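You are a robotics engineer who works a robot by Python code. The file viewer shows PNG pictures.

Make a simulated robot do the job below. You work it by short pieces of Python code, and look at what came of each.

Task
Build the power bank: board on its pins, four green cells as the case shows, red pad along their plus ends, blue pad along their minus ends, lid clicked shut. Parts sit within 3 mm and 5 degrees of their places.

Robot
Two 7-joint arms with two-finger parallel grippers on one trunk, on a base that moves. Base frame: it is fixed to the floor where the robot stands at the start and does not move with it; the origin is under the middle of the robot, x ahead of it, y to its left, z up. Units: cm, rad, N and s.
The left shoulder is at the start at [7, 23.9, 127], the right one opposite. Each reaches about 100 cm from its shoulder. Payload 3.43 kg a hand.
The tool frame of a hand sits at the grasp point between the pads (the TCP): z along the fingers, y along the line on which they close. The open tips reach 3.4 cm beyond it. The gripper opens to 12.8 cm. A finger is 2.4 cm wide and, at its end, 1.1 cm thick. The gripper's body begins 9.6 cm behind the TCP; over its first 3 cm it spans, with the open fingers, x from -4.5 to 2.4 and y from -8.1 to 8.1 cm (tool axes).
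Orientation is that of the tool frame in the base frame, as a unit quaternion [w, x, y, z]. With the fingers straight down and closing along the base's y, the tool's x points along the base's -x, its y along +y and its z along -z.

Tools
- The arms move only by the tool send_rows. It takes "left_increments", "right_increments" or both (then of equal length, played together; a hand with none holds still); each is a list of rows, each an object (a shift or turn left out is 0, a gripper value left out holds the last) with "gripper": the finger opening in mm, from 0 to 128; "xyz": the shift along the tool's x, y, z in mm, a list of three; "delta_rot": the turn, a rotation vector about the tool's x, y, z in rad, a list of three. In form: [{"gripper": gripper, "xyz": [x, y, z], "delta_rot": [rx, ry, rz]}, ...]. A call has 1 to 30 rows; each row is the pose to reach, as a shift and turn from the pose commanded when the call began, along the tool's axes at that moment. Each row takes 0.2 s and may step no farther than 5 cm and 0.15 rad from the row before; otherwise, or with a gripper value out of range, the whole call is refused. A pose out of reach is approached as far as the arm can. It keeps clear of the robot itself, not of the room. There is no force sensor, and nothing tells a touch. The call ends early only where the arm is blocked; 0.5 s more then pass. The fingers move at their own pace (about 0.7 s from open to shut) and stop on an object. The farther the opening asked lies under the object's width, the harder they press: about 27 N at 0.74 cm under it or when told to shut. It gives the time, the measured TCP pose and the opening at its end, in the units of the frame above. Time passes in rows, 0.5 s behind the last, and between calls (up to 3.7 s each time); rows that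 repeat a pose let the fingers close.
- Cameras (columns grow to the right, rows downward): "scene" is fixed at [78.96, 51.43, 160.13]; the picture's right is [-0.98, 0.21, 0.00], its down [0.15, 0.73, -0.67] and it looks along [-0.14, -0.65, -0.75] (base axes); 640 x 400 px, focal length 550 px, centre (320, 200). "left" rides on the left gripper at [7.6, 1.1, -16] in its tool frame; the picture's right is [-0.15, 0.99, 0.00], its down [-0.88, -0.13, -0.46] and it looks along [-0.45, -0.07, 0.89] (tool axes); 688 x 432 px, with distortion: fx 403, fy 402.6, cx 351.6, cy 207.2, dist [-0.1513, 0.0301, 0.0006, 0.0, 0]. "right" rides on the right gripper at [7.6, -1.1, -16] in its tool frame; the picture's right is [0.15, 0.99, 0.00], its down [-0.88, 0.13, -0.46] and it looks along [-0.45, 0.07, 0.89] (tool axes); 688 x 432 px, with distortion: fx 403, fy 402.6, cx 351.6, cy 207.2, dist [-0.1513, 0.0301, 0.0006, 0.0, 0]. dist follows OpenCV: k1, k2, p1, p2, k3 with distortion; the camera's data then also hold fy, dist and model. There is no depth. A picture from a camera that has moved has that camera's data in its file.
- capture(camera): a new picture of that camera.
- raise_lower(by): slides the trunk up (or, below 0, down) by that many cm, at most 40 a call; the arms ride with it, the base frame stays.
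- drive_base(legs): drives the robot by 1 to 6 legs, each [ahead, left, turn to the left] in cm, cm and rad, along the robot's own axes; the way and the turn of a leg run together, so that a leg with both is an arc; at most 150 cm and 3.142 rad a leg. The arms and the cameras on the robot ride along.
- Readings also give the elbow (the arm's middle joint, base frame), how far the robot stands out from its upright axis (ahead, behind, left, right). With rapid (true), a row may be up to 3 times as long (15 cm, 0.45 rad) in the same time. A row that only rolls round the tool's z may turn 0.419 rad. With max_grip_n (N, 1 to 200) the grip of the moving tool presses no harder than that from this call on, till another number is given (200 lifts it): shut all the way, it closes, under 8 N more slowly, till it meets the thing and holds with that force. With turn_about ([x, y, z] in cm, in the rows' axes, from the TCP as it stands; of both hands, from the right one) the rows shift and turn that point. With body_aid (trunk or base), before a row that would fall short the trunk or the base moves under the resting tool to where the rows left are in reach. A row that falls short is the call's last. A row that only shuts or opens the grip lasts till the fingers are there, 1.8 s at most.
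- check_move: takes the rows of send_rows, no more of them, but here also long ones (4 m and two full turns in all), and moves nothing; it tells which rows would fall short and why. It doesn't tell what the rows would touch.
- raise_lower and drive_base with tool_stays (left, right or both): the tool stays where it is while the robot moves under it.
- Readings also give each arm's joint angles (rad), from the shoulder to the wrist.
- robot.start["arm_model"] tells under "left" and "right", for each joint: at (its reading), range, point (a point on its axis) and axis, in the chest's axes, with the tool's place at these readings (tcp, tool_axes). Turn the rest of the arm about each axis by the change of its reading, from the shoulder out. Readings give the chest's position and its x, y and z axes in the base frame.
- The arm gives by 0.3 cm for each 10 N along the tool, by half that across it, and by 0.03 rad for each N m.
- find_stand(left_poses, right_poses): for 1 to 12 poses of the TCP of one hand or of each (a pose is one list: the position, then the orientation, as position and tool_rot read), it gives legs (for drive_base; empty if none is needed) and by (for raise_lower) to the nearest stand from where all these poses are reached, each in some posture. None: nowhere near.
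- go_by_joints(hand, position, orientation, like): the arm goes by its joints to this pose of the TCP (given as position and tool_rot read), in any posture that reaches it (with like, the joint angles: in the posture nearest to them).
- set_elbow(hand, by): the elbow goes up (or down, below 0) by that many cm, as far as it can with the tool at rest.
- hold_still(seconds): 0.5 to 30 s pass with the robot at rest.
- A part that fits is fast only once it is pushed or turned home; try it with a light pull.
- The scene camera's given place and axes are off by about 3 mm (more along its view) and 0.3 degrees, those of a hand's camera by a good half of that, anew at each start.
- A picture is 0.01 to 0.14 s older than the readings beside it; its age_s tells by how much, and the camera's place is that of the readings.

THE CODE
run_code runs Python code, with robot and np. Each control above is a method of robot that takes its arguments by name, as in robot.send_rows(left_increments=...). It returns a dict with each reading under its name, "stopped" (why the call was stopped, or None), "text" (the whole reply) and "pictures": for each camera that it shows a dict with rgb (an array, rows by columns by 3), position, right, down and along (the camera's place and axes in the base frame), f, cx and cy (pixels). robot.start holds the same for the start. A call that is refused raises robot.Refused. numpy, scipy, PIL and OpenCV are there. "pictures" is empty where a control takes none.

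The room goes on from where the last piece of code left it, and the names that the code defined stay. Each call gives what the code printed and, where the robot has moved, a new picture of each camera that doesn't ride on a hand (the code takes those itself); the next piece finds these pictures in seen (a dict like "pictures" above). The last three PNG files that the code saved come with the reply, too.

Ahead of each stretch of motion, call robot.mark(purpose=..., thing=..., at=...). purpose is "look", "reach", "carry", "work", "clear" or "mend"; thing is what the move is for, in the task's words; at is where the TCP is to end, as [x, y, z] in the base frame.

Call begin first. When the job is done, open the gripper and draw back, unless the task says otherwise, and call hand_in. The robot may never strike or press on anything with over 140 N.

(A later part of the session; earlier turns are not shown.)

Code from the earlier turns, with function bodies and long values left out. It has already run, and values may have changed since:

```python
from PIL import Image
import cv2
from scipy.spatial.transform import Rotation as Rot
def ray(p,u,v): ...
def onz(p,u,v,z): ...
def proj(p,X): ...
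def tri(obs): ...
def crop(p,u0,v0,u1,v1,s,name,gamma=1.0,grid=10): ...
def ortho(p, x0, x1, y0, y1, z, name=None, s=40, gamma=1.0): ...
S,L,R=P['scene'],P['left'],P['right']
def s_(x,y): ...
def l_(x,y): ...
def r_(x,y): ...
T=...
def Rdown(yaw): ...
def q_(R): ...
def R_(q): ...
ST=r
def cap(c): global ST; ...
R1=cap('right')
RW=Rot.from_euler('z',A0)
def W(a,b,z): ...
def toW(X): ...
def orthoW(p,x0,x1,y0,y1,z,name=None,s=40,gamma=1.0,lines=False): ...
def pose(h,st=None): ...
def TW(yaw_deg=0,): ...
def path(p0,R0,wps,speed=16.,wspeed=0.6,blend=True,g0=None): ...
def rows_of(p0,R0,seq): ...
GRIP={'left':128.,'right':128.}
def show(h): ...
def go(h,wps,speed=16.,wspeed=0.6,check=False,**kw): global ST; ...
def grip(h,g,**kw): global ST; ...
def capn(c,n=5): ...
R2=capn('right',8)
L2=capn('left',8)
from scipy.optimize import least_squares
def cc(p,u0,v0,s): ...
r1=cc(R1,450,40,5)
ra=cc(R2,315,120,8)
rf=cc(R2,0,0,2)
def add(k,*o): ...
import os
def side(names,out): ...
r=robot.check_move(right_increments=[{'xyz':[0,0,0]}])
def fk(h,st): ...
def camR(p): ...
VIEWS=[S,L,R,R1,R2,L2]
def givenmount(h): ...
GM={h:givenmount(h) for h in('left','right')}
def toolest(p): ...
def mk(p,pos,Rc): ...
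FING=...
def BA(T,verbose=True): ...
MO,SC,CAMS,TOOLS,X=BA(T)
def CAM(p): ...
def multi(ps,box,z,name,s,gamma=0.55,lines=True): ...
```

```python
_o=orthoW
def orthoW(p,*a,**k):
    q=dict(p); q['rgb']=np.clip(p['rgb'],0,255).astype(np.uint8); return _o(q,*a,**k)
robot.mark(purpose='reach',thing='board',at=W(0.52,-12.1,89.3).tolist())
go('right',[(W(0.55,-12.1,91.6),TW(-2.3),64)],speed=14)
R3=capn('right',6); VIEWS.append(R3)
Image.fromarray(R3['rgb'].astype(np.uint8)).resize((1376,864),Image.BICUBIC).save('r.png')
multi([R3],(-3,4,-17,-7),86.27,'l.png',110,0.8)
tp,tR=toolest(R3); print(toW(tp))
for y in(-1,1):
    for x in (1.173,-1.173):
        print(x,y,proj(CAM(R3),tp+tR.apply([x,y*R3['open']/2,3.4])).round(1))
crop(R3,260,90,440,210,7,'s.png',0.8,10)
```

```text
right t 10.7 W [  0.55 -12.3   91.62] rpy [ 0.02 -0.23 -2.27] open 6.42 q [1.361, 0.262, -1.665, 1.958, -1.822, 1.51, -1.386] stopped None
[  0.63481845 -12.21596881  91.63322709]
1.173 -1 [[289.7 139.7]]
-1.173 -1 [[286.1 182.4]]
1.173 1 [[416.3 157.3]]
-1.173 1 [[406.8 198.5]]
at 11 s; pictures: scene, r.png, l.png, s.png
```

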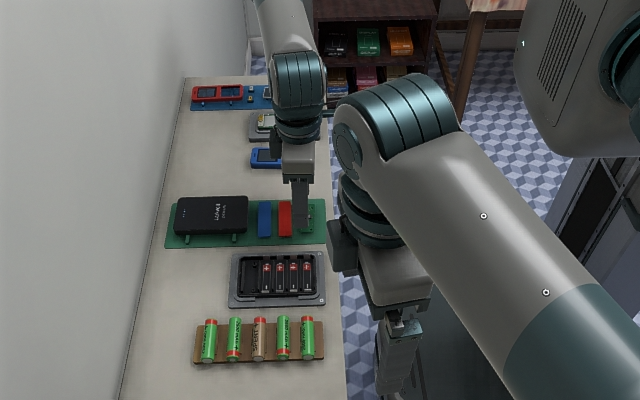

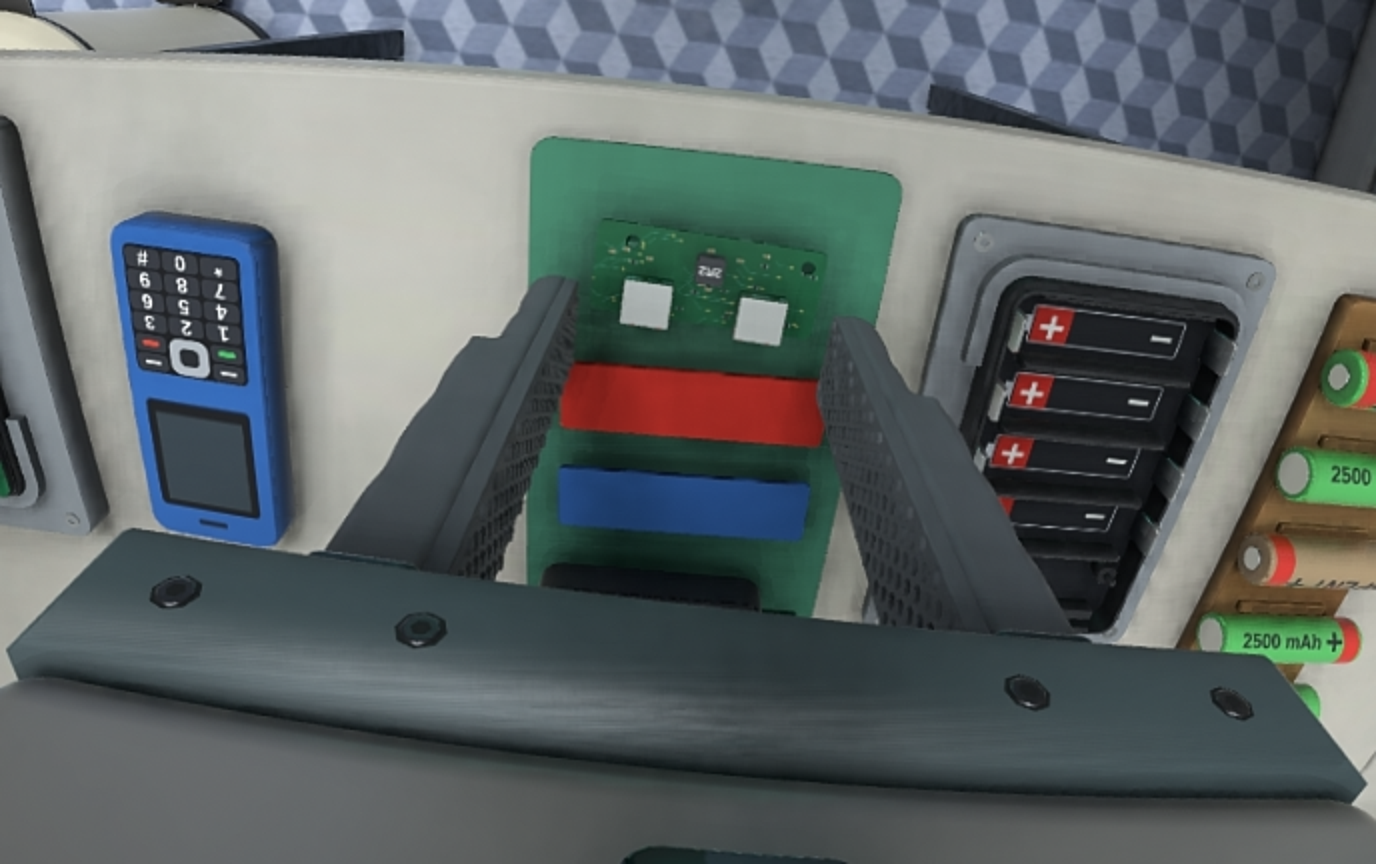

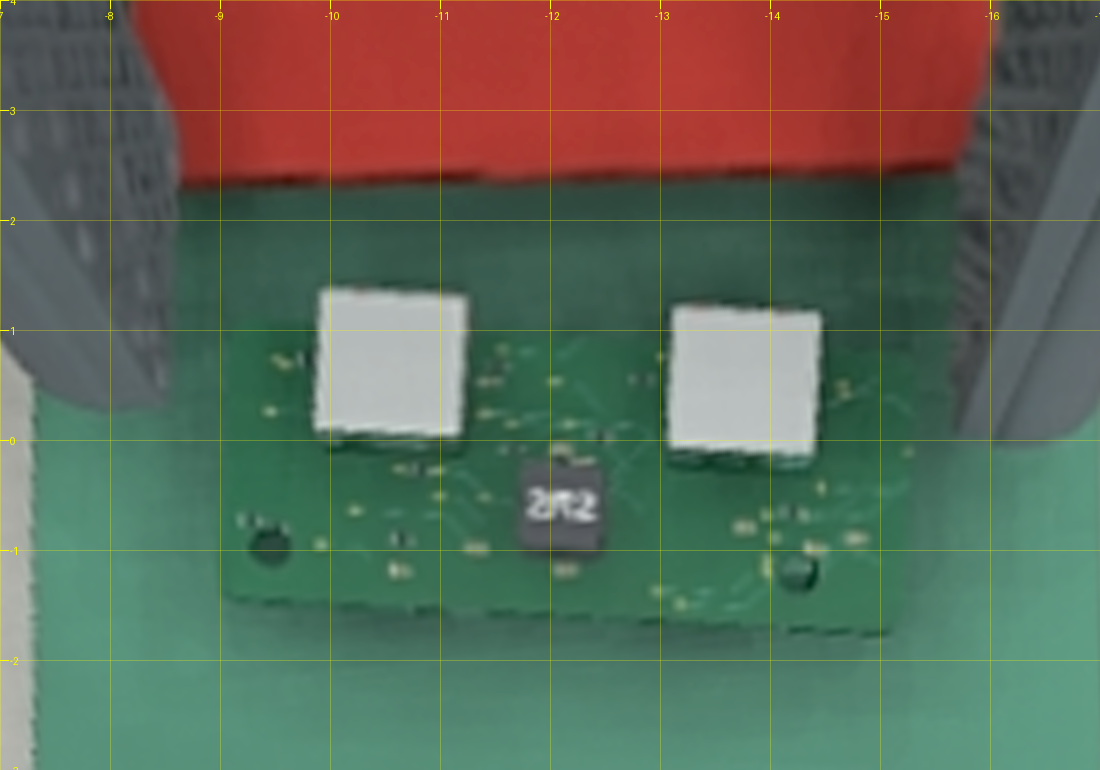

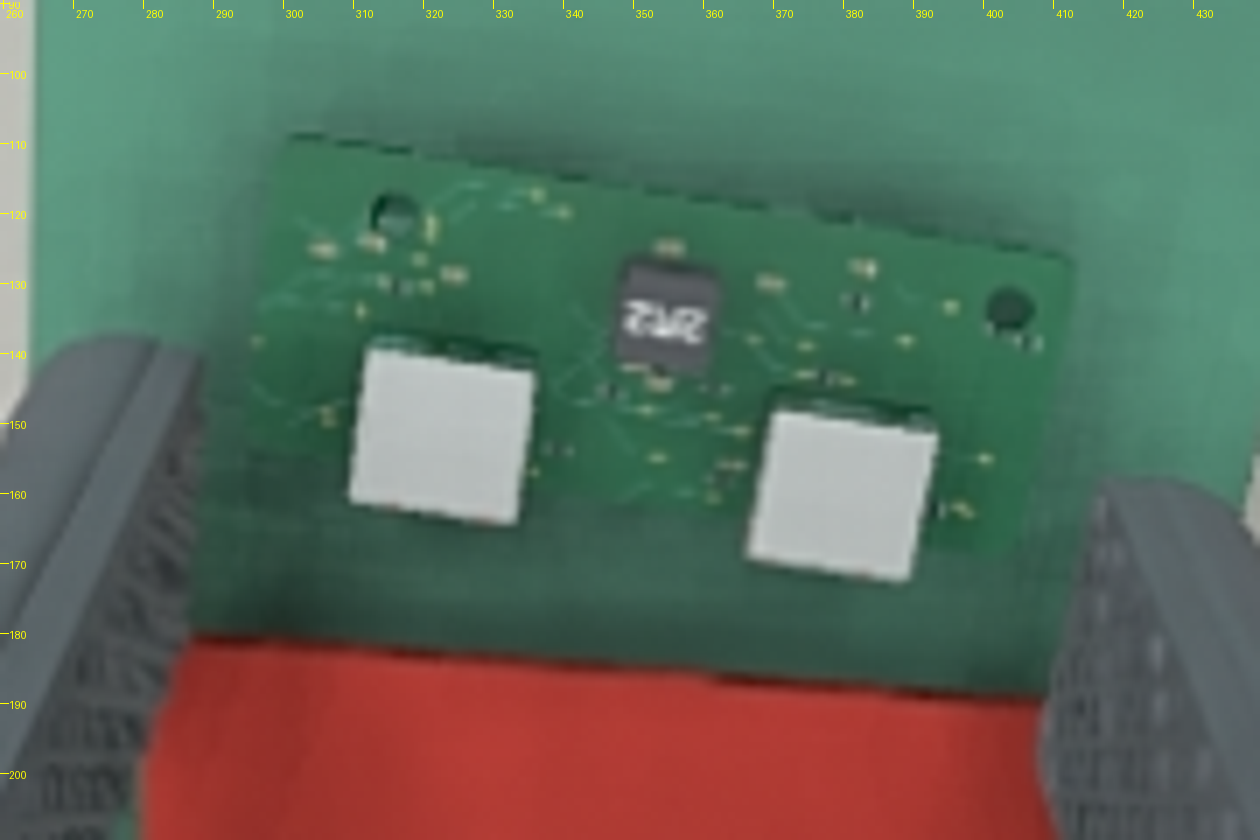

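```python
def patch(c,Xc,half,s=50):
    n=int(round(half*s)); g=np.arange(-n,n+1)/s
    A,B=np.meshgrid(g,g,indexing='ij')
    pts=Xc+RW.apply(np.stack([A.ravel(),B.ravel(),0*A.ravel()],1))
    uv=proj(c,pts).reshape(*A.shape,2).astype(np.float32)
    im=c['rgb'].astype(np.float32)[...,1]
    return cv2.remap(im,uv[...,0],uv[...,1],cv2.INTER_CUBIC)
def match(ref,Xc,p,half=0.55,sr=0.4,s=50):
    c=CAM(p); t=patch(CAM(ref),Xc,half,s); im=patch(c,Xc,half+sr,s)
    m=cv2.matchTemplate(im,t,cv2.TM_CCOEFF_NORMED); i,j=np.unravel_index(m.argmax(),m.shape)
    if min(i,j)==0 or max(i,j)==m.shape[0]-1: return 0,None,None
    di=(m[i-1,j]-m[i+1,j])/(2*(m[i-1,j]-2*m[i,j]+m[i+1,j])); dj=(m[i,j-1]-m[i,j+1])/(2*(m[i,j-1]-2*m[i,j]+m[i,j+1]))
    n=(m.shape[0]-1)/2; d=np.array([(i+di-n)/s,(j+dj-n)/s,0])
    return float(m[i,j]),d,proj(c,Xc+RW.apply(d))[0]
LM=['plus1','plus2','plus3','plus4','minus1','minus2','minus3','minus4','scr n+','scr f+']
def addmarks(p,thr=0.85,keys=None,verbose=True):
    out=[]
    for k in keys or LM:
        sc,d,uv=match(R2,X[k],p,half=0.55 if k[:3]!='scr' else 0.4)
        if sc>thr:
            uv=uv+( np.array([o[1:] for o in T[k] if o[0] is R2][0])-proj(CAM(R2),X[k])[0] if any(o[0] is R2 for o in T[k]) else 0)*0
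            T[k]=[o for o in T[k] if o[0] is not p]+[(p,*uv)]; out.append((k,round(sc,2),d[:2].round(2).tolist()))
    if verbose: print(out)
for k in LM: T[k]=[o for o in T[k] if o[0] is not R2]+[(R2,*proj(CAM(R2),X[k])[0])]
for p in (R,R1,R3,L,L2,S): addmarks(p)
r3=cc(R3,260,90,7); r3f=cc(R3,0,0,2)
add('hole',r3(1010,309));add('hole-',r3(395,214),r1(198,116));add('usb1',r3(443,436));add('usb2',r3(843,495));add('scr n-',r3f(983,241));add('boss+',r3f(1106,575))
add('blue a',r3f(559,467));add('blue b',r3f(810,484));add('blue c',r3f(803,541));add('blue d',r3f(560,524))
MO,SC,CAMS,TOOLS,X=BA(T)
tp,tR=TOOLS[id(R3)];print(toW(tp))
for uv in [(367,349),(536,372),(517,525),(348,500),(772,410),(939,433),(910,582),(746,558)]:
    print(toW(onz(CAM(R3),*r3(*uv)[1:],X['usb1'][2])).round(2))
for uv in [(395,214),(1010,309),(288,134),(1076,261),(1030,552),(244,450)]:
    print(toW(onz(CAM(R3),*r3(*uv)[1:],X['hole'][2])).round(2))
```

```text
[('plus1', 0.86, [-0.01, 0.01]), ('plus2', 0.88, [-0.02, 0.01]), ('plus3', 0.86, [0.03, 0.02])]
[('plus1', 0.91, [0.02, 0.01]), ('plus2', 0.92, [0.02, 0.03]), ('plus3', 0.89, [0.04, 0.02]), ('plus4', 0.9, [0.04, 0.02]), ('minus1', 0.88, [0.02, 0.03]), ('minus2', 0.9, [0.03, 0.03]), ('minus3', 0.91, [0.04, 0.03]), ('minus4', 0.89, [0.03, 0.0])]
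[('plus1', 0.99, [0.08, -0.02]), ('plus2', 0.98, [0.1, -0.01]), ('plus3', 0.97, [0.1, -0.02]), ('minus1', 0.97, [0.09, -0.01]), ('minus2', 0.98, [0.1, -0.01]), ('minus3', 0.97, [0.11, 0.0]), ('minus4', 0.94, [0.12, -0.01])]
[('plus1', 0.87, [0.01, 0.01]), ('plus2', 0.86, [0.01, -0.01]), ('minus3', 0.85, [0.01, -0.02])]
[('plus1', 0.87, [0.09, -0.04]), ('plus2', 0.86, [0.09, -0.06])]
[('plus4', 0.88, [-0.01, 0.08])]
rms 0.59 x [ 3.280e-02 -9.060e-02 -2.820e-02 -4.900e-03 -5.000e-04 -1.400e-03
  3.220e-02  1.258e-01  1.723e-01 -2.500e-03  1.100e-03  2.100e-03
 -4.530e-02 -6.000e-03 -3.180e-02 -3.100e-03 -1.000e-04  1.600e-03
 -2.700e-02 -5.300e-03]
plus1 [ 0.13 -1.73 85.49]
plus2 [ 2.31 -1.72 85.49]
plus3 [ 4.5  -1.74 85.5 ]
plus4 [ 6.7  -1.73 85.47]
minus1 [8.000e-02 1.940e+00 8.548e+01]
minus2 [ 2.26  1.95 85.48]
minus3 [ 4.44  1.93 85.49]
mat a [ -3.52 -17.29  84.68]
mat b [-3.57 -6.98 84.72]
red a [  2.69 -16.16  85.65]
red b [ 2.52 -8.12 85.68]
red c [ 4.75 -8.03 85.79]
red d [  4.91 -16.11  85.72]
blue a [  6.32 -16.11  85.7 ]
blue b [ 6.15 -8.14 85.65]
blue c [ 8.29 -8.04 85.83]
blue d [  8.49 -16.07  85.78]
usb1 [  0.5  -13.73  86.26]
usb2 [  0.64 -10.53  86.3 ]
hole [-0.86 -9.36 85.71]
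minus4 [ 6.62  1.93 85.51]
scr n+ [-2.13  4.57 85.25]
scr f+ [11.87  4.61 85.34]
scr n- [-2.12 -4.44 85.28]
boss- [ 8.58 -2.1  86.19]
boss+ [ 8.62  2.83 86.1 ]
hole- [ -1.12 -14.27  85.76]
[  0.60788049 -12.20521494  91.61169838]
[ -0.16 -14.39  86.26]
[ -0.11 -13.06  86.26]
[  1.19 -13.09  86.26]
[  1.11 -14.46  86.26]
[ 1.000e-02 -1.118e+01  8.626e+01]
[ 6.000e-02 -9.850e+00  8.626e+01]
[ 1.34 -9.89 86.26]
[  1.28 -11.23  86.26]
[ -1.11 -14.28  85.71]
[-0.86 -9.36 85.71]
[ -1.66 -15.15  85.71]
[-1.31 -8.9  85.71]
[ 1.19 -8.86 85.71]
[  0.98 -15.36  85.71]
at 11 s; pictures: none, as the robot has not moved
```

```python
def go(h,wps,speed=16.,wspeed=0.6,check=False,cur=None,**kw):
    global ST
    p0,R0=cur or pose(h)
    useg=any(len(w)>2 and w[2] is not None for w in wps)
    seq=path(p0,R0,wps,speed,wspeed,g0=GRIP[h] if useg else None)
    if check:
        rows=rows_of(p0,R0,seq[::max(1,int(np.ceil(len(seq)/29)))]+[seq[-1]])
        print(len(seq),robot.check_move(**{h+'_increments':rows})['text']); return
    while seq:
        part,seq=seq[:30],seq[30:]
        ST=robot.send_rows(**{h+'_increments':rows_of(p0,R0,part)},**kw)
        p0,R0=part[-1][0],part[-1][1]
        if useg: GRIP[h]=part[-1][2]
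        if ST['stopped']: print(ST['text']); break
    show(h)
go('right',[(W(0.62,-12.14,89.3),TW(-3.0),56)],speed=5,cur=TOOLS[id(R3)])
grip('right',37)
R4=capn('right',6); VIEWS.append(R4)
crop(R4,260,100,440,220,7,'s.png',0.8,10)
addmarks(R4)
```

```text
right t 11.9 W [  0.49 -12.19  89.41] rpy [-0.21 -0.14 -3.2 ] open 5.63 q [1.33, 0.258, -1.688, 1.934, -1.857, 1.492, -1.382] stopped None
right t 12.8 W [  0.51 -12.15  89.4 ] rpy [-0.23 -0.03 -3.07] open 4.44 q [1.33, 0.257, -1.688, 1.932, -1.855, 1.492, -1.384] stopped None
[('plus1', 0.99, [-0.05, 0.05]), ('plus2', 0.99, [-0.04, 0.06]), ('plus3', 0.97, [-0.03, 0.06]), ('plus4', 0.94, [-0.01, 0.08]), ('minus1', 0.97, [-0.05, 0.06]), ('minus2', 0.98, [-0.04, 0.07]), ('minus3', 0.98, [-0.03, 0.07]), ('minus4', 0.93, [-0.04, 0.07])]
at 13 s; pictures: scene, s.png
```

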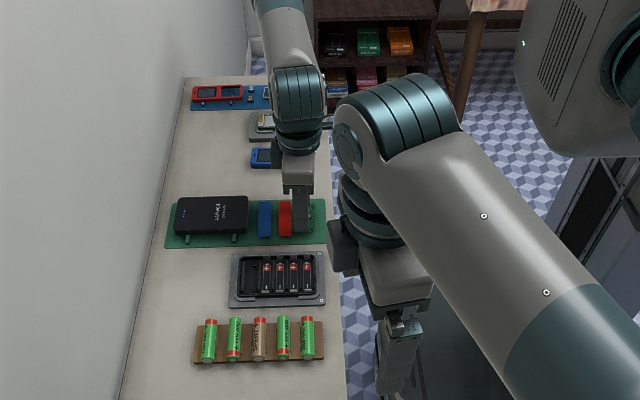

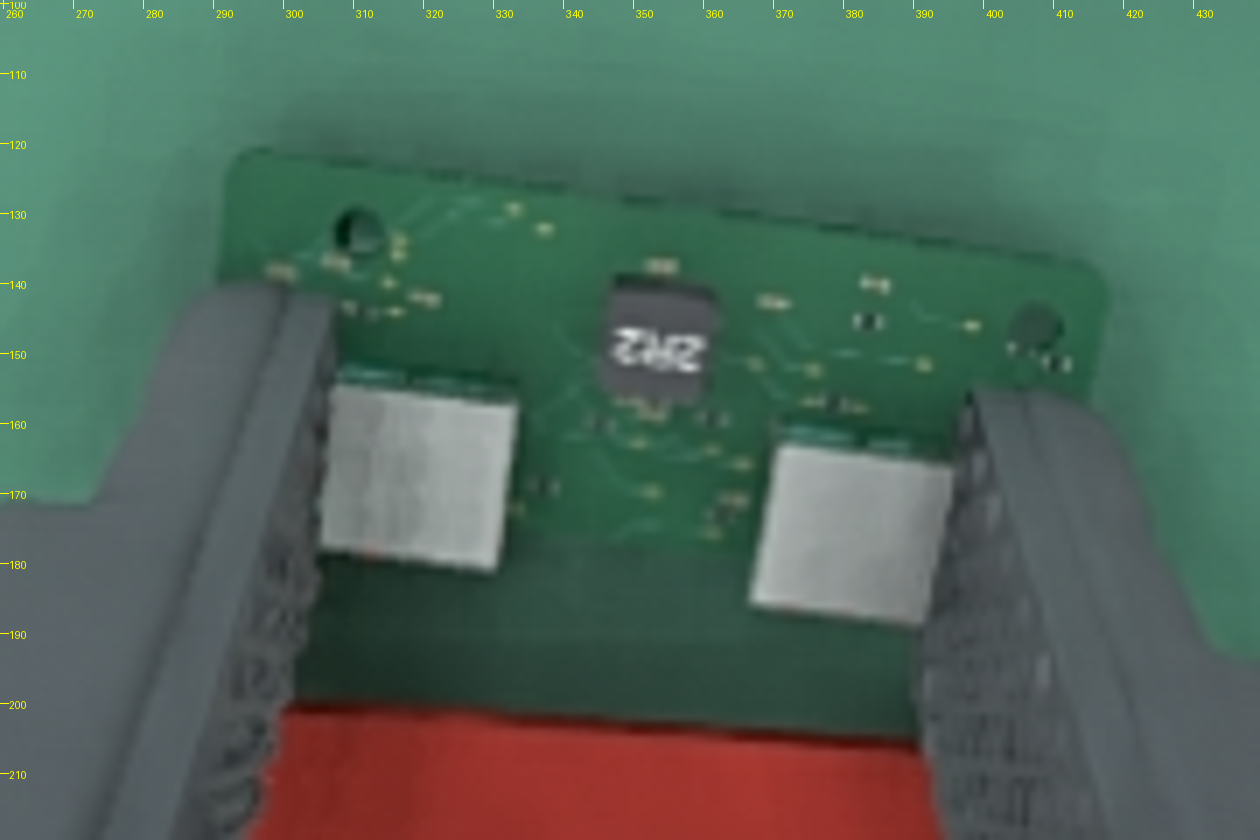

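```python
def locate(p,thr=0.85,keys=None,verbose=True):
    CAMS.pop(id(p),None)
    obs=[]
    for k in keys or LM:
        sc,d,uv=match(R2,X[k],p,half=0.55 if k[:3]!='scr' else 0.4)
        if sc>thr: obs.append((k,uv))
    pt0,Rt0=toolest(p); t,Rm=MO[p['cam']]
    def f(x):
        Rt=Rt0*Rot.from_rotvec(x[3:]); c=mk(p,pt0+x[:3]+Rt.apply(t),Rt*Rm)
        r=list(x[:3]/0.06)+list(x[3:]/0.0013)
        for k,uv in obs: r+=list((proj(c,X[k])[0]-uv)/0.25)
        return np.array(r)
    s=least_squares(f,np.zeros(6),loss='soft_l1'); x=s.x
    Rt=Rt0*Rot.from_rotvec(x[3:]); pt=pt0+x[:3]
    CAMS[id(p)]=mk(p,pt+Rt.apply(t),Rt*Rm); TOOLS[id(p)]=(pt,Rt)
    e=(RW.inv()*Rt*Rot.from_quat([0,1,0,0]).inv()).as_euler('xyz',degrees=True)
    if verbose: print('located',len(obs),toW(pt).round(3),e.round(2),'corr',RW.inv().apply(x[:3]).round(2),'rms',np.sqrt(np.mean(s.fun**2)).round(2))
    return pt,Rt
pt,Rt=locate(R4)
r4=cc(R4,260,100,7)
for k,uv in [('hole-',(358,231)),('hole',(1038,327))]:
    Xh=onz(CAM(R4),*r4(*uv)[1:],85.73); print(k,toW(Xh).round(2),Rt.inv().apply(Xh-pt).round(3), tri([(CAM(R4),*r4(*uv)[1:])]+[(CAM(o[0]),*o[1:]) for o in T[k]]))
for z in (85.95,86.05,86.5):
    print(z,[toW(onz(CAM(R2),*ra(*uv)[1:],z)).round(2) for uv in [(370,365),(948,447),(371,381),(955,462)]])
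multi([R2,R3,R4],(7,11.5,-3.5,4),86.0,'l.png',66,0.45)
```

```text
located 8 [  0.572 -12.145  89.393] [-0.23 -0.04 -3.13] corr [ 0.06 -0.03 -0.04] rms 0.4
hole- [ -1.15 -14.3   85.73] [ 1.6   -2.227  3.671] (array([ 67.15, -11.65,  85.76]), [0.02, 0.01, 0.01])
hole [-0.88 -9.36 85.73] [1.609 2.714 3.651] (array([68.27, -6.86, 85.71]), [0.02, 0.04, 0.03, 0.02, 0.03, 0.01])
85.95 [array([ 8.69, -2.07, 85.95]), array([ 8.68,  2.86, 85.95]), array([ 8.83, -2.03, 85.95]), array([ 8.8 ,  2.95, 85.95])]
86.05 [array([ 8.65, -2.07, 86.05]), array([ 8.64,  2.83, 86.05]), array([ 8.79, -2.04, 86.05]), array([ 8.77,  2.92, 86.05])]
86.5 [array([ 8.48, -2.11, 86.5 ]), array([ 8.47,  2.71, 86.5 ]), array([ 8.62, -2.08, 86.5 ]), array([ 8.59,  2.8 , 86.5 ])]
at 13 s; pictures: l.png
```

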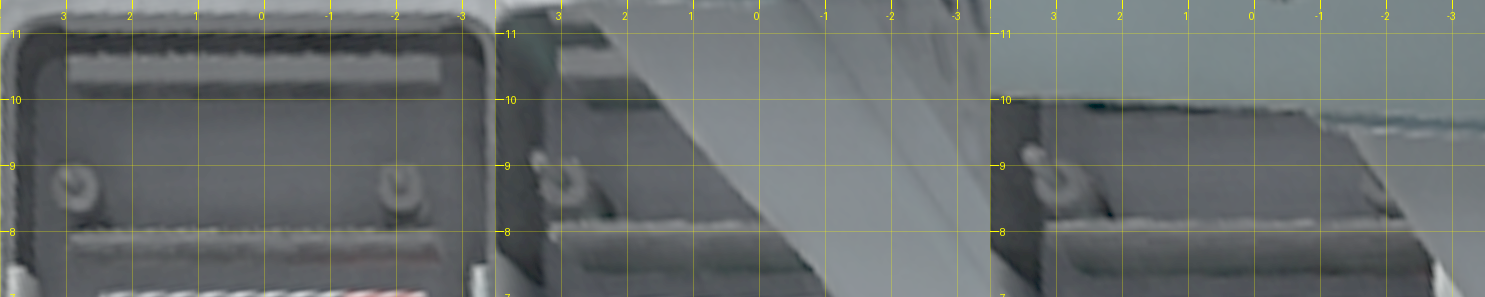

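```python
robot.mark(purpose='carry',thing='board',at=W(10.22,0.13,89.9).tolist())
go('right',[(W(0.57,-12.14,92.0),TW(-3),None,8),(W(10.22,0.13,92.4),TW(0),None,14),(W(10.22,0.13,91.0),TW(0),None,5)],cur=TOOLS[id(R4)])
R5=capn('right',6); VIEWS.append(R5)
locate(R5)
crop(R5,260,60,440,220,7,'s.png',0.6,10)
```

```text
right t 15.5 W [ 1.010e+01 -5.000e-02  9.077e+01] rpy [ 0.24 -0.09 -0.2 ] open 4.44 q [1.368, -0.044, -1.639, 1.379, -1.763, 1.47, -1.696] stopped None
located 5 [1.0212e+01 7.0000e-02 9.0736e+01] [ 0.22 -0.11 -0.25] corr [ 0.06  0.03 -0.03] rms 0.37
at 16 s; pictures: scene, s.png
```

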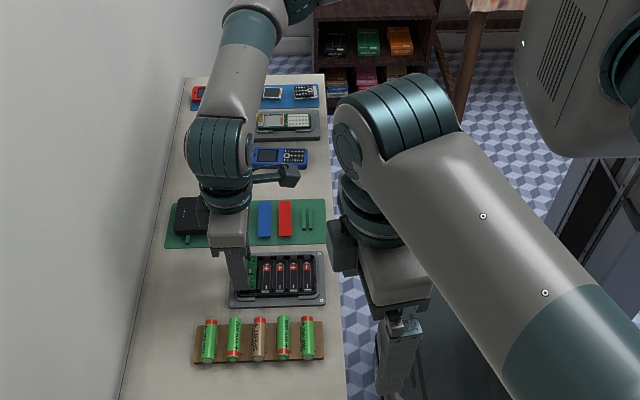

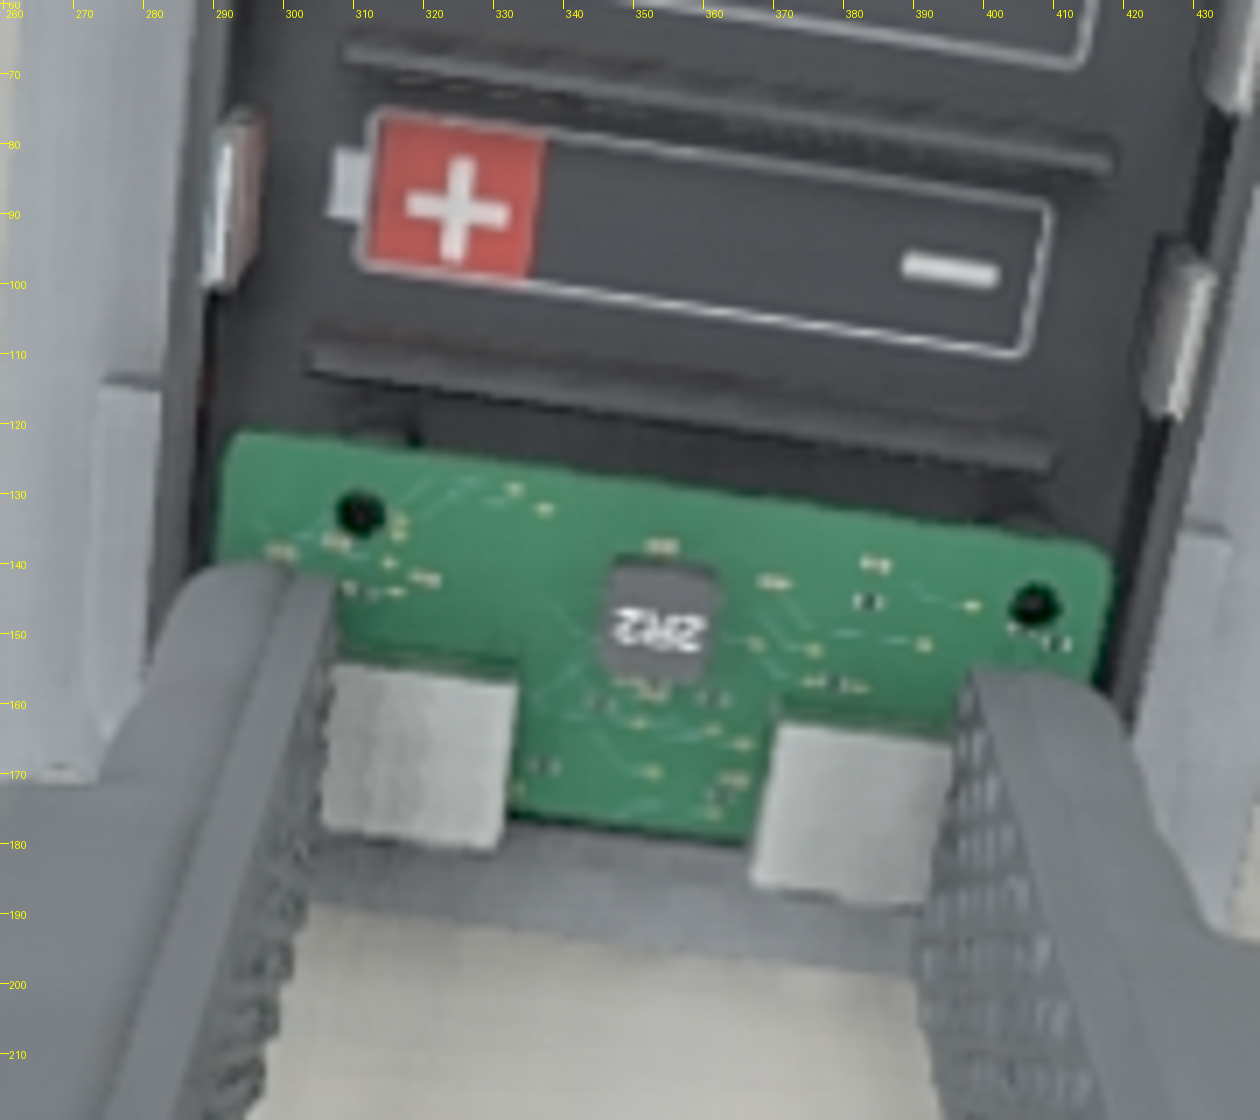

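```python
go('right',[(W(10.22,0.14,89.85),TW(0))],speed=1.5,cur=TOOLS[id(R5)])
R6=capn('right',6); VIEWS.append(R6)
locate(R6)
crop(R6,260,60,440,220,7,'s.png',0.6,10)
```

```text
right t 16.7 W [10.19  0.19 90.27] rpy [0.   0.   0.26] open 4.44 q [1.361, -0.049, -1.646, 1.367, -1.766, 1.464, -1.71] stopped None
located 5 [10.202  0.167 90.173] [ 0.05 -0.    0.22] corr [-0.01 -0.08 -0.06] rms 0.5
at 17 s; pictures: scene, s.png
```

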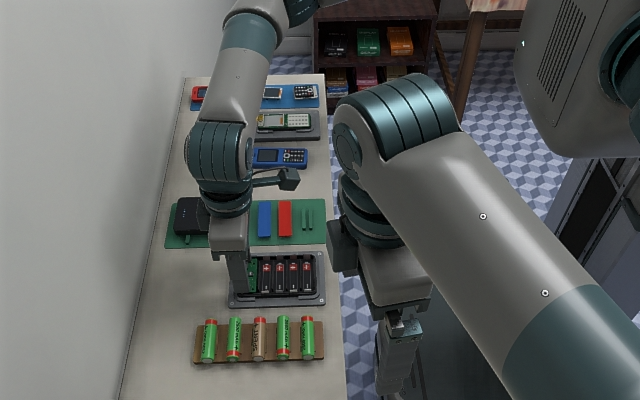

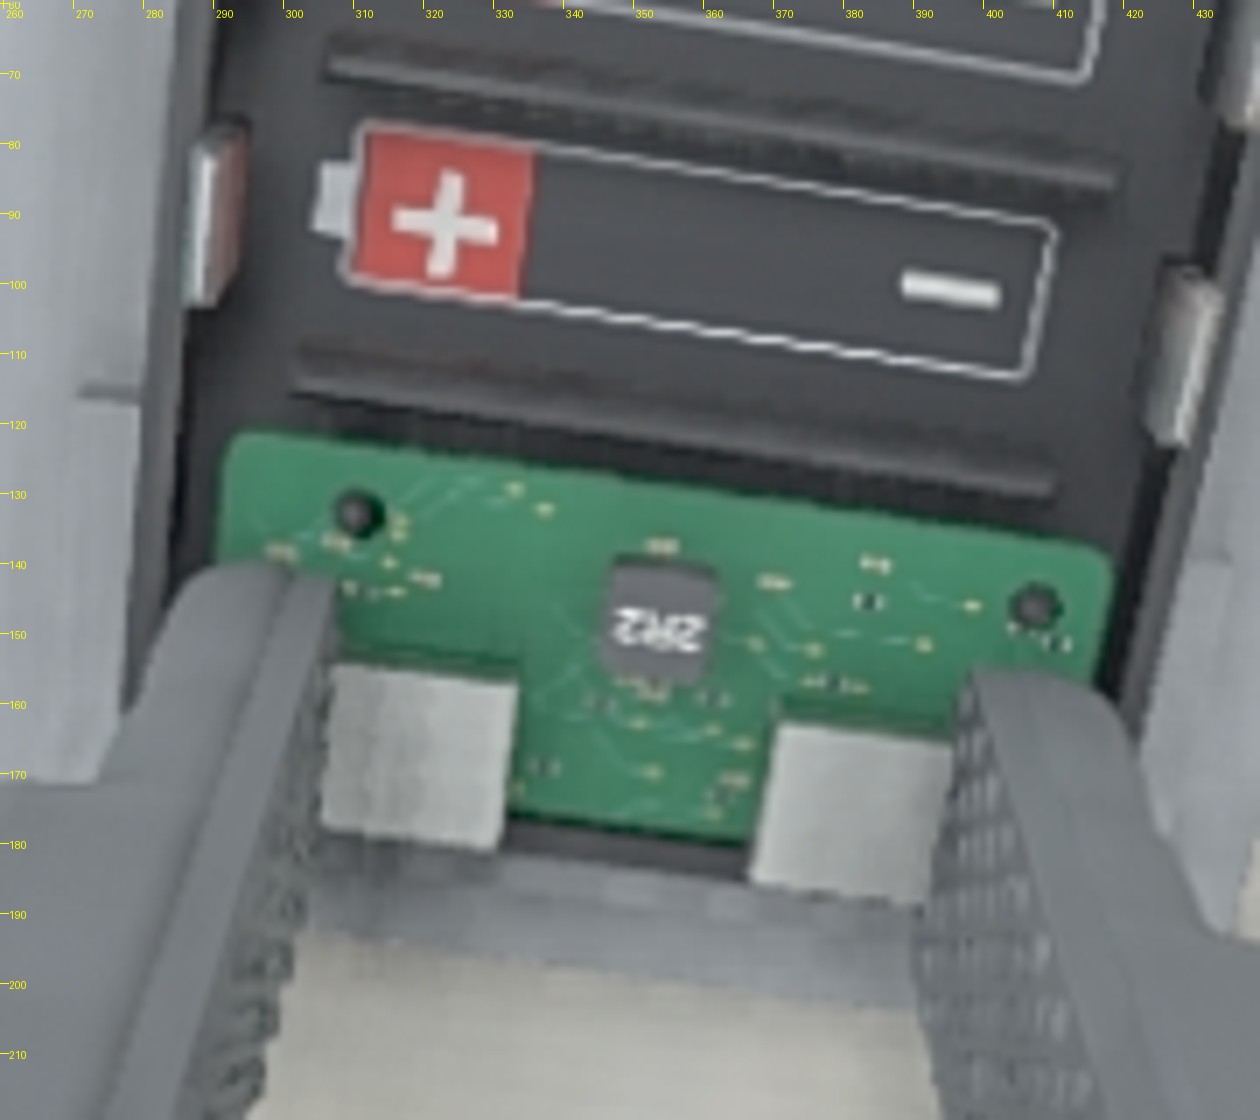

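```python
robot.mark(purpose='work',thing='board',at=W(10.22,0.13,89.8).tolist())
pt,Rt=TOOLS[id(R6)]
go('right',[(pt+[0,0,-0.55],Rt)],speed=1.5,cur=(pt,Rt))
R7=capn('right',6); VIEWS.append(R7)
locate(R7)
crop(R7,260,60,440,220,7,'s.png',0.6,10)
```

```text
right t 17.5 W [10.18  0.19 90.24] rpy [ 0.01 -0.11  0.26] open 4.44 q [1.36, -0.051, -1.648, 1.36, -1.768, 1.463, -1.714] stopped None
located 5 [10.197  0.17  90.146] [ 0.02 -0.11  0.22] corr [ 0.01  0.03 -0.02] rms 0.28
at 18 s; pictures: scene, s.png
```

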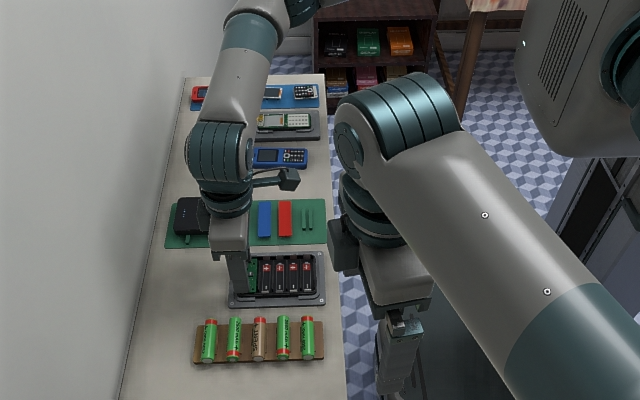

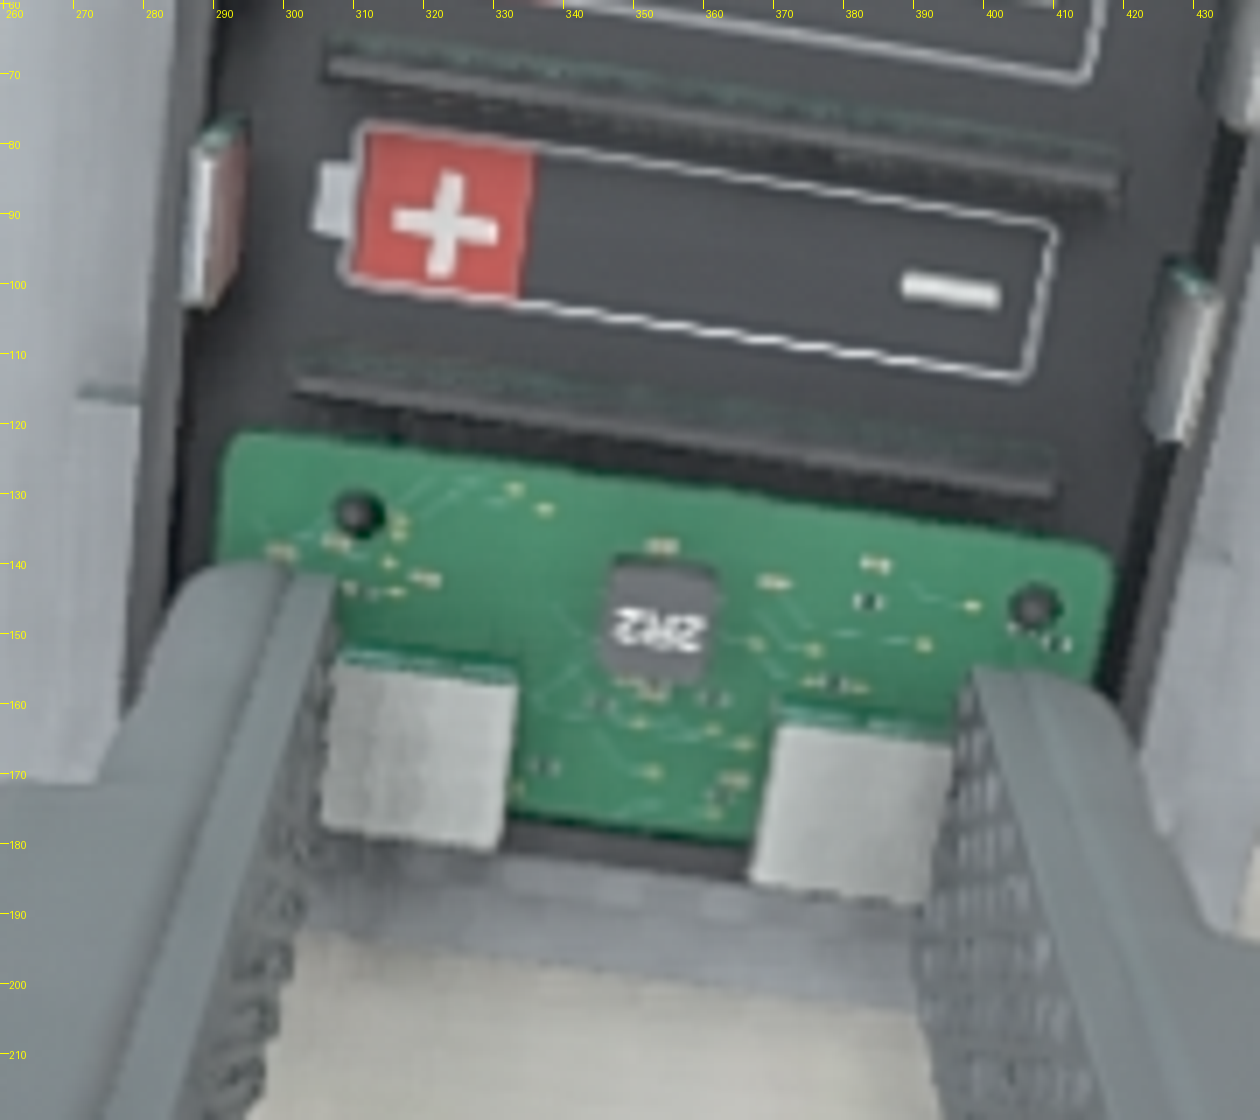

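```python
multi([S,R2,R4,R1],(6,12,-4.6,4.8),86.75,'l.png',40,0.5)
multi([S,R2,R4,R1],(6,12,-4.6,4.8),86.3,'r.png',40,0.5)
a=Image.open('l.png');b=Image.open('r.png');c=Image.new('RGB',(a.size[0],a.size[1]*2));c.paste(a,(0,0));c.paste(b,(0,a.size[1]));c.save('r.png');os.remove('l.png')
crop(R4,470,90,688,330,5,'s.png',0.5,10)
multi([R2,R3,R4],(-2.5,3,-5,5),86.5,'l.png',50,0.5)
```

```text
at 18 s; pictures: r.png, s.png, l.png
```

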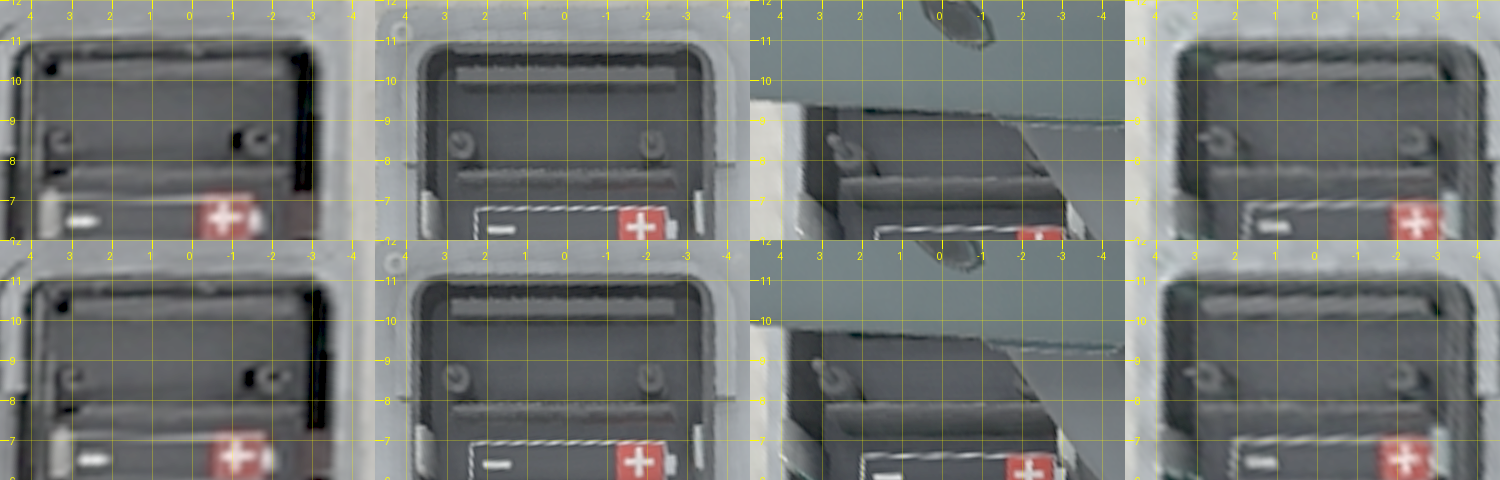

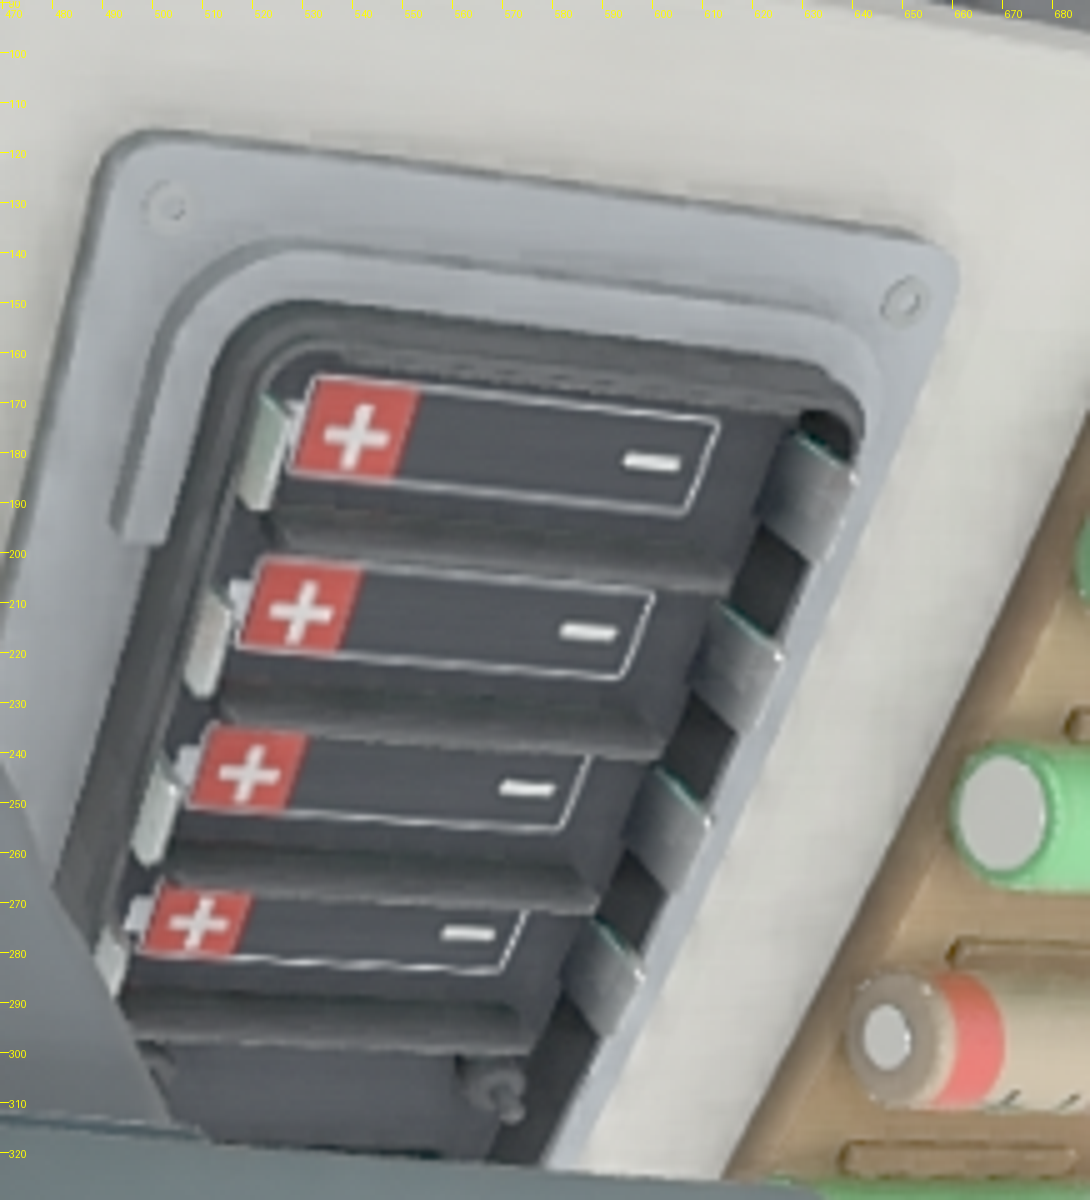

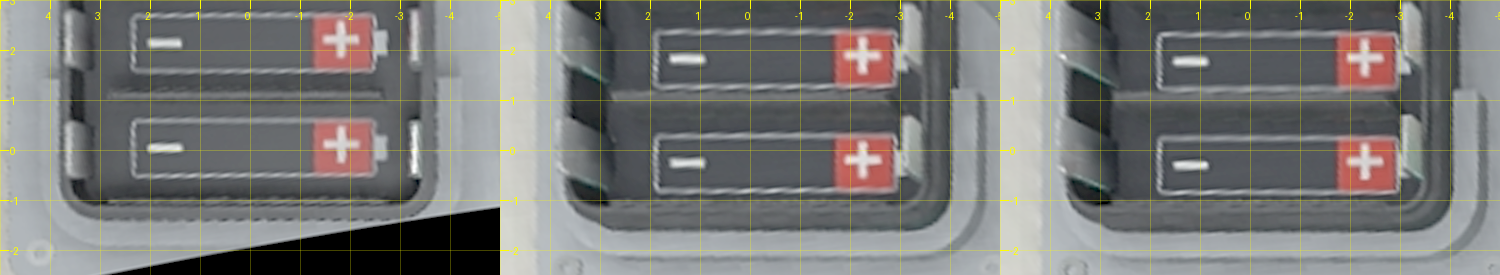

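```python
def rows(h,lst,**kw):
    """lst: (world shift from the commanded pose, grip)"""
    global ST
    p0,R0=pose(h)
    ST=robot.send_rows(**{h+'_increments':rows_of(p0,R0,[(p0+np.array(d,float),R0,g) for d,g in lst])},**kw)
    gs=[g for d,g in lst if g is not None]
    if gs: GRIP[h]=gs[-1]
    show(h)
robot.mark(purpose='clear',thing='board',at=W(10.2,0.15,92).tolist())
rows('right',[([0,0,0.4],None),([0,0,0.7],50),([0,0,0.75],56),([0,0,0.9],58),([0,0,1.6],58),([0,0,2.4],58),([0,0,2.7],58)])
R8=capn('right',6); VIEWS.append(R8)
locate(R8)
crop(R8,260,60,440,220,7,'s.png',0.6,10)
multi([R7,R8],(7,12,-4,4),86.49,'l.png',90,0.6)
for nm,Xc in [('hole-',W(8.6,-2.1,86.49)),('hole+',W(8.6,2.85,86.49)),('pcb',W(8.9,1.3,86.49)),('pcb',W(8.6,-0.9,86.49)),('pcb',W(10.1,0.15,86.49)),('ind',W(9.1,0.15,86.9))]:
    print(nm,match(R7,Xc,R8,half=0.35)[:2])
```

```text
right t 19.6 W [10.03  0.16 91.96] rpy [-0.13  0.22  0.14] open 5.77 q [1.386, -0.047, -1.63, 1.381, -1.742, 1.487, -1.703] stopped None
located 5 [10.23   0.174 91.973] [-0.16  0.24  0.23] corr [ 0.14  0.02 -0.01] rms 0.61
hole- (0.928176760673523, array([-0.06174491, -0.08578496,  0.        ]))
hole+ (0.8860578536987305, array([-0.06930889, -0.11568455,  0.        ]))
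pcb (0.9145915508270264, array([-0.08178307, -0.11883547,  0.        ]))
pcb (0.8498361110687256, array([-0.06638498, -0.10992059,  0.        ]))
pcb (0.8875191807746887, array([-0.08354549, -0.11251292,  0.        ]))
ind (0.9311829805374146, array([-0.08360114, -0.1121172 ,  0.        ]))
at 20 s; pictures: scene, s.png, l.png
```

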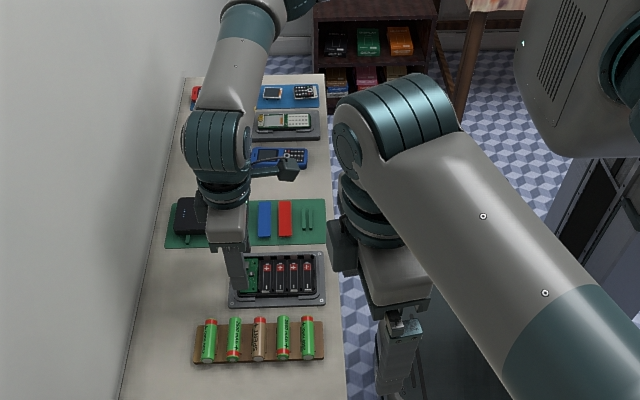

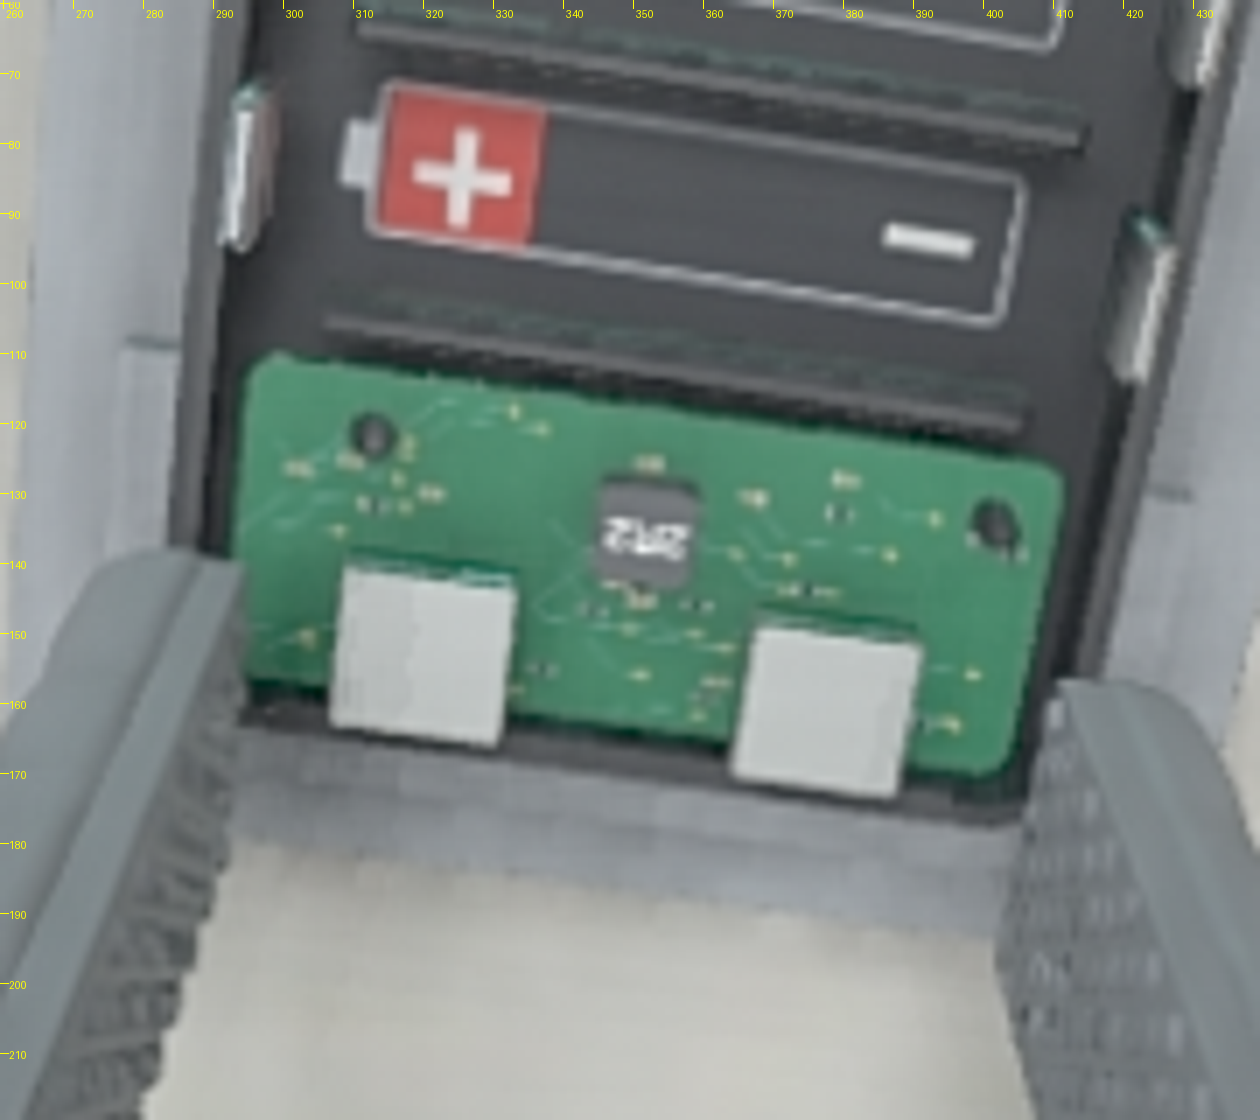

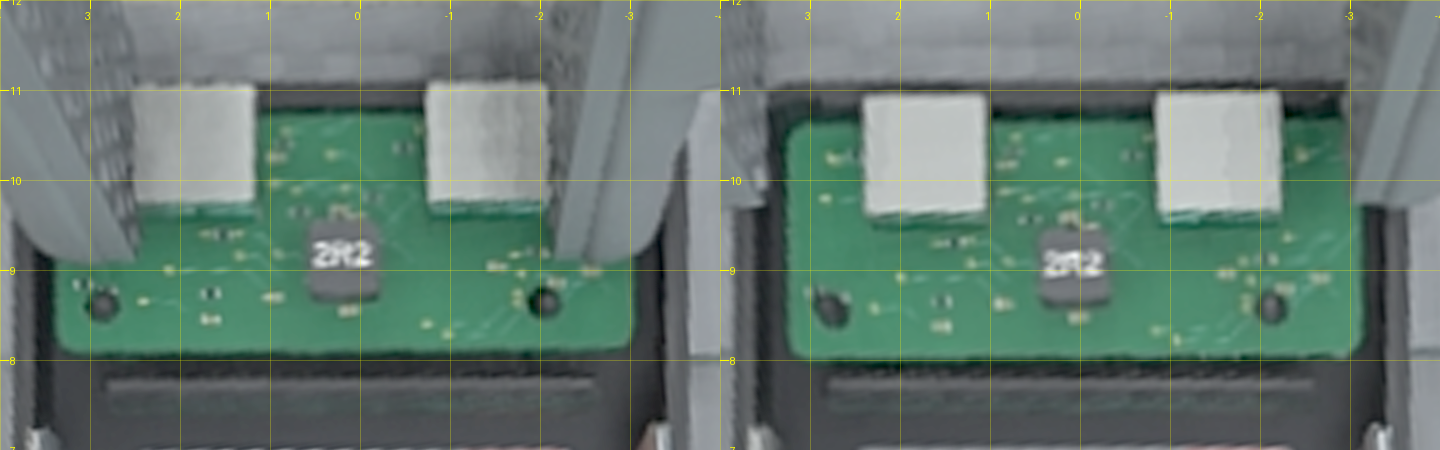

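```python
def tc(*obs): 
    Xc,e=tri([(CAM(o[0]),*o[1:]) for o in obs]); return toW(Xc).round(2),e
r4b=cc(R4,470,90,5)
print('A-',tc(rf(1096,128),r1(1028,366),r3f(1339,377)))
print('B-',tc(rf(1063,240),r1(972,501),r3f(1294,470),r4b(1002,814)))
print('C-',tc(rf(1026,341),r1(918,631),r3f(1251,559),r4b(887,1036)))
print('D-',tc(r1(860,759),r3f(1213,636)))
print('E-',tc(rf(968,526),r1(806,880)))
for k,uv in zip('EDCBA',[(344,1053),(496,1049),(651,1041),(799,1040),(949,1034)]):
    print(k,toW(onz(CAM(S),*s_(*uv)[1:],86.45)).round(2))
multi([S,L2,R2,R8],(-2.5,17.5,6,16.5),86.45,'l.png',36,0.8)
```

```text
A- (array([ 0.21,  8.07, 86.42]), [0.02, 0.04, 0.02])
B- (array([ 3.8 ,  8.19, 86.26]), [0.03, 0.03, 0.06, 0.06])
C- (array([ 7.28,  7.99, 86.48]), [0.04, 0.07, 0.03, 0.04])
D- (array([11.08,  8.27, 86.25]), [0.03, 0.03])
E- (array([14.76,  8.21, 86.36]), [0.06, 0.06])
E [14.55 14.5  86.45]
D [10.95 14.53 86.45]
C [ 7.28 14.46 86.45]
B [ 3.76 14.57 86.45]
A [ 0.19 14.54 86.45]
at 20 s; pictures: l.png
```

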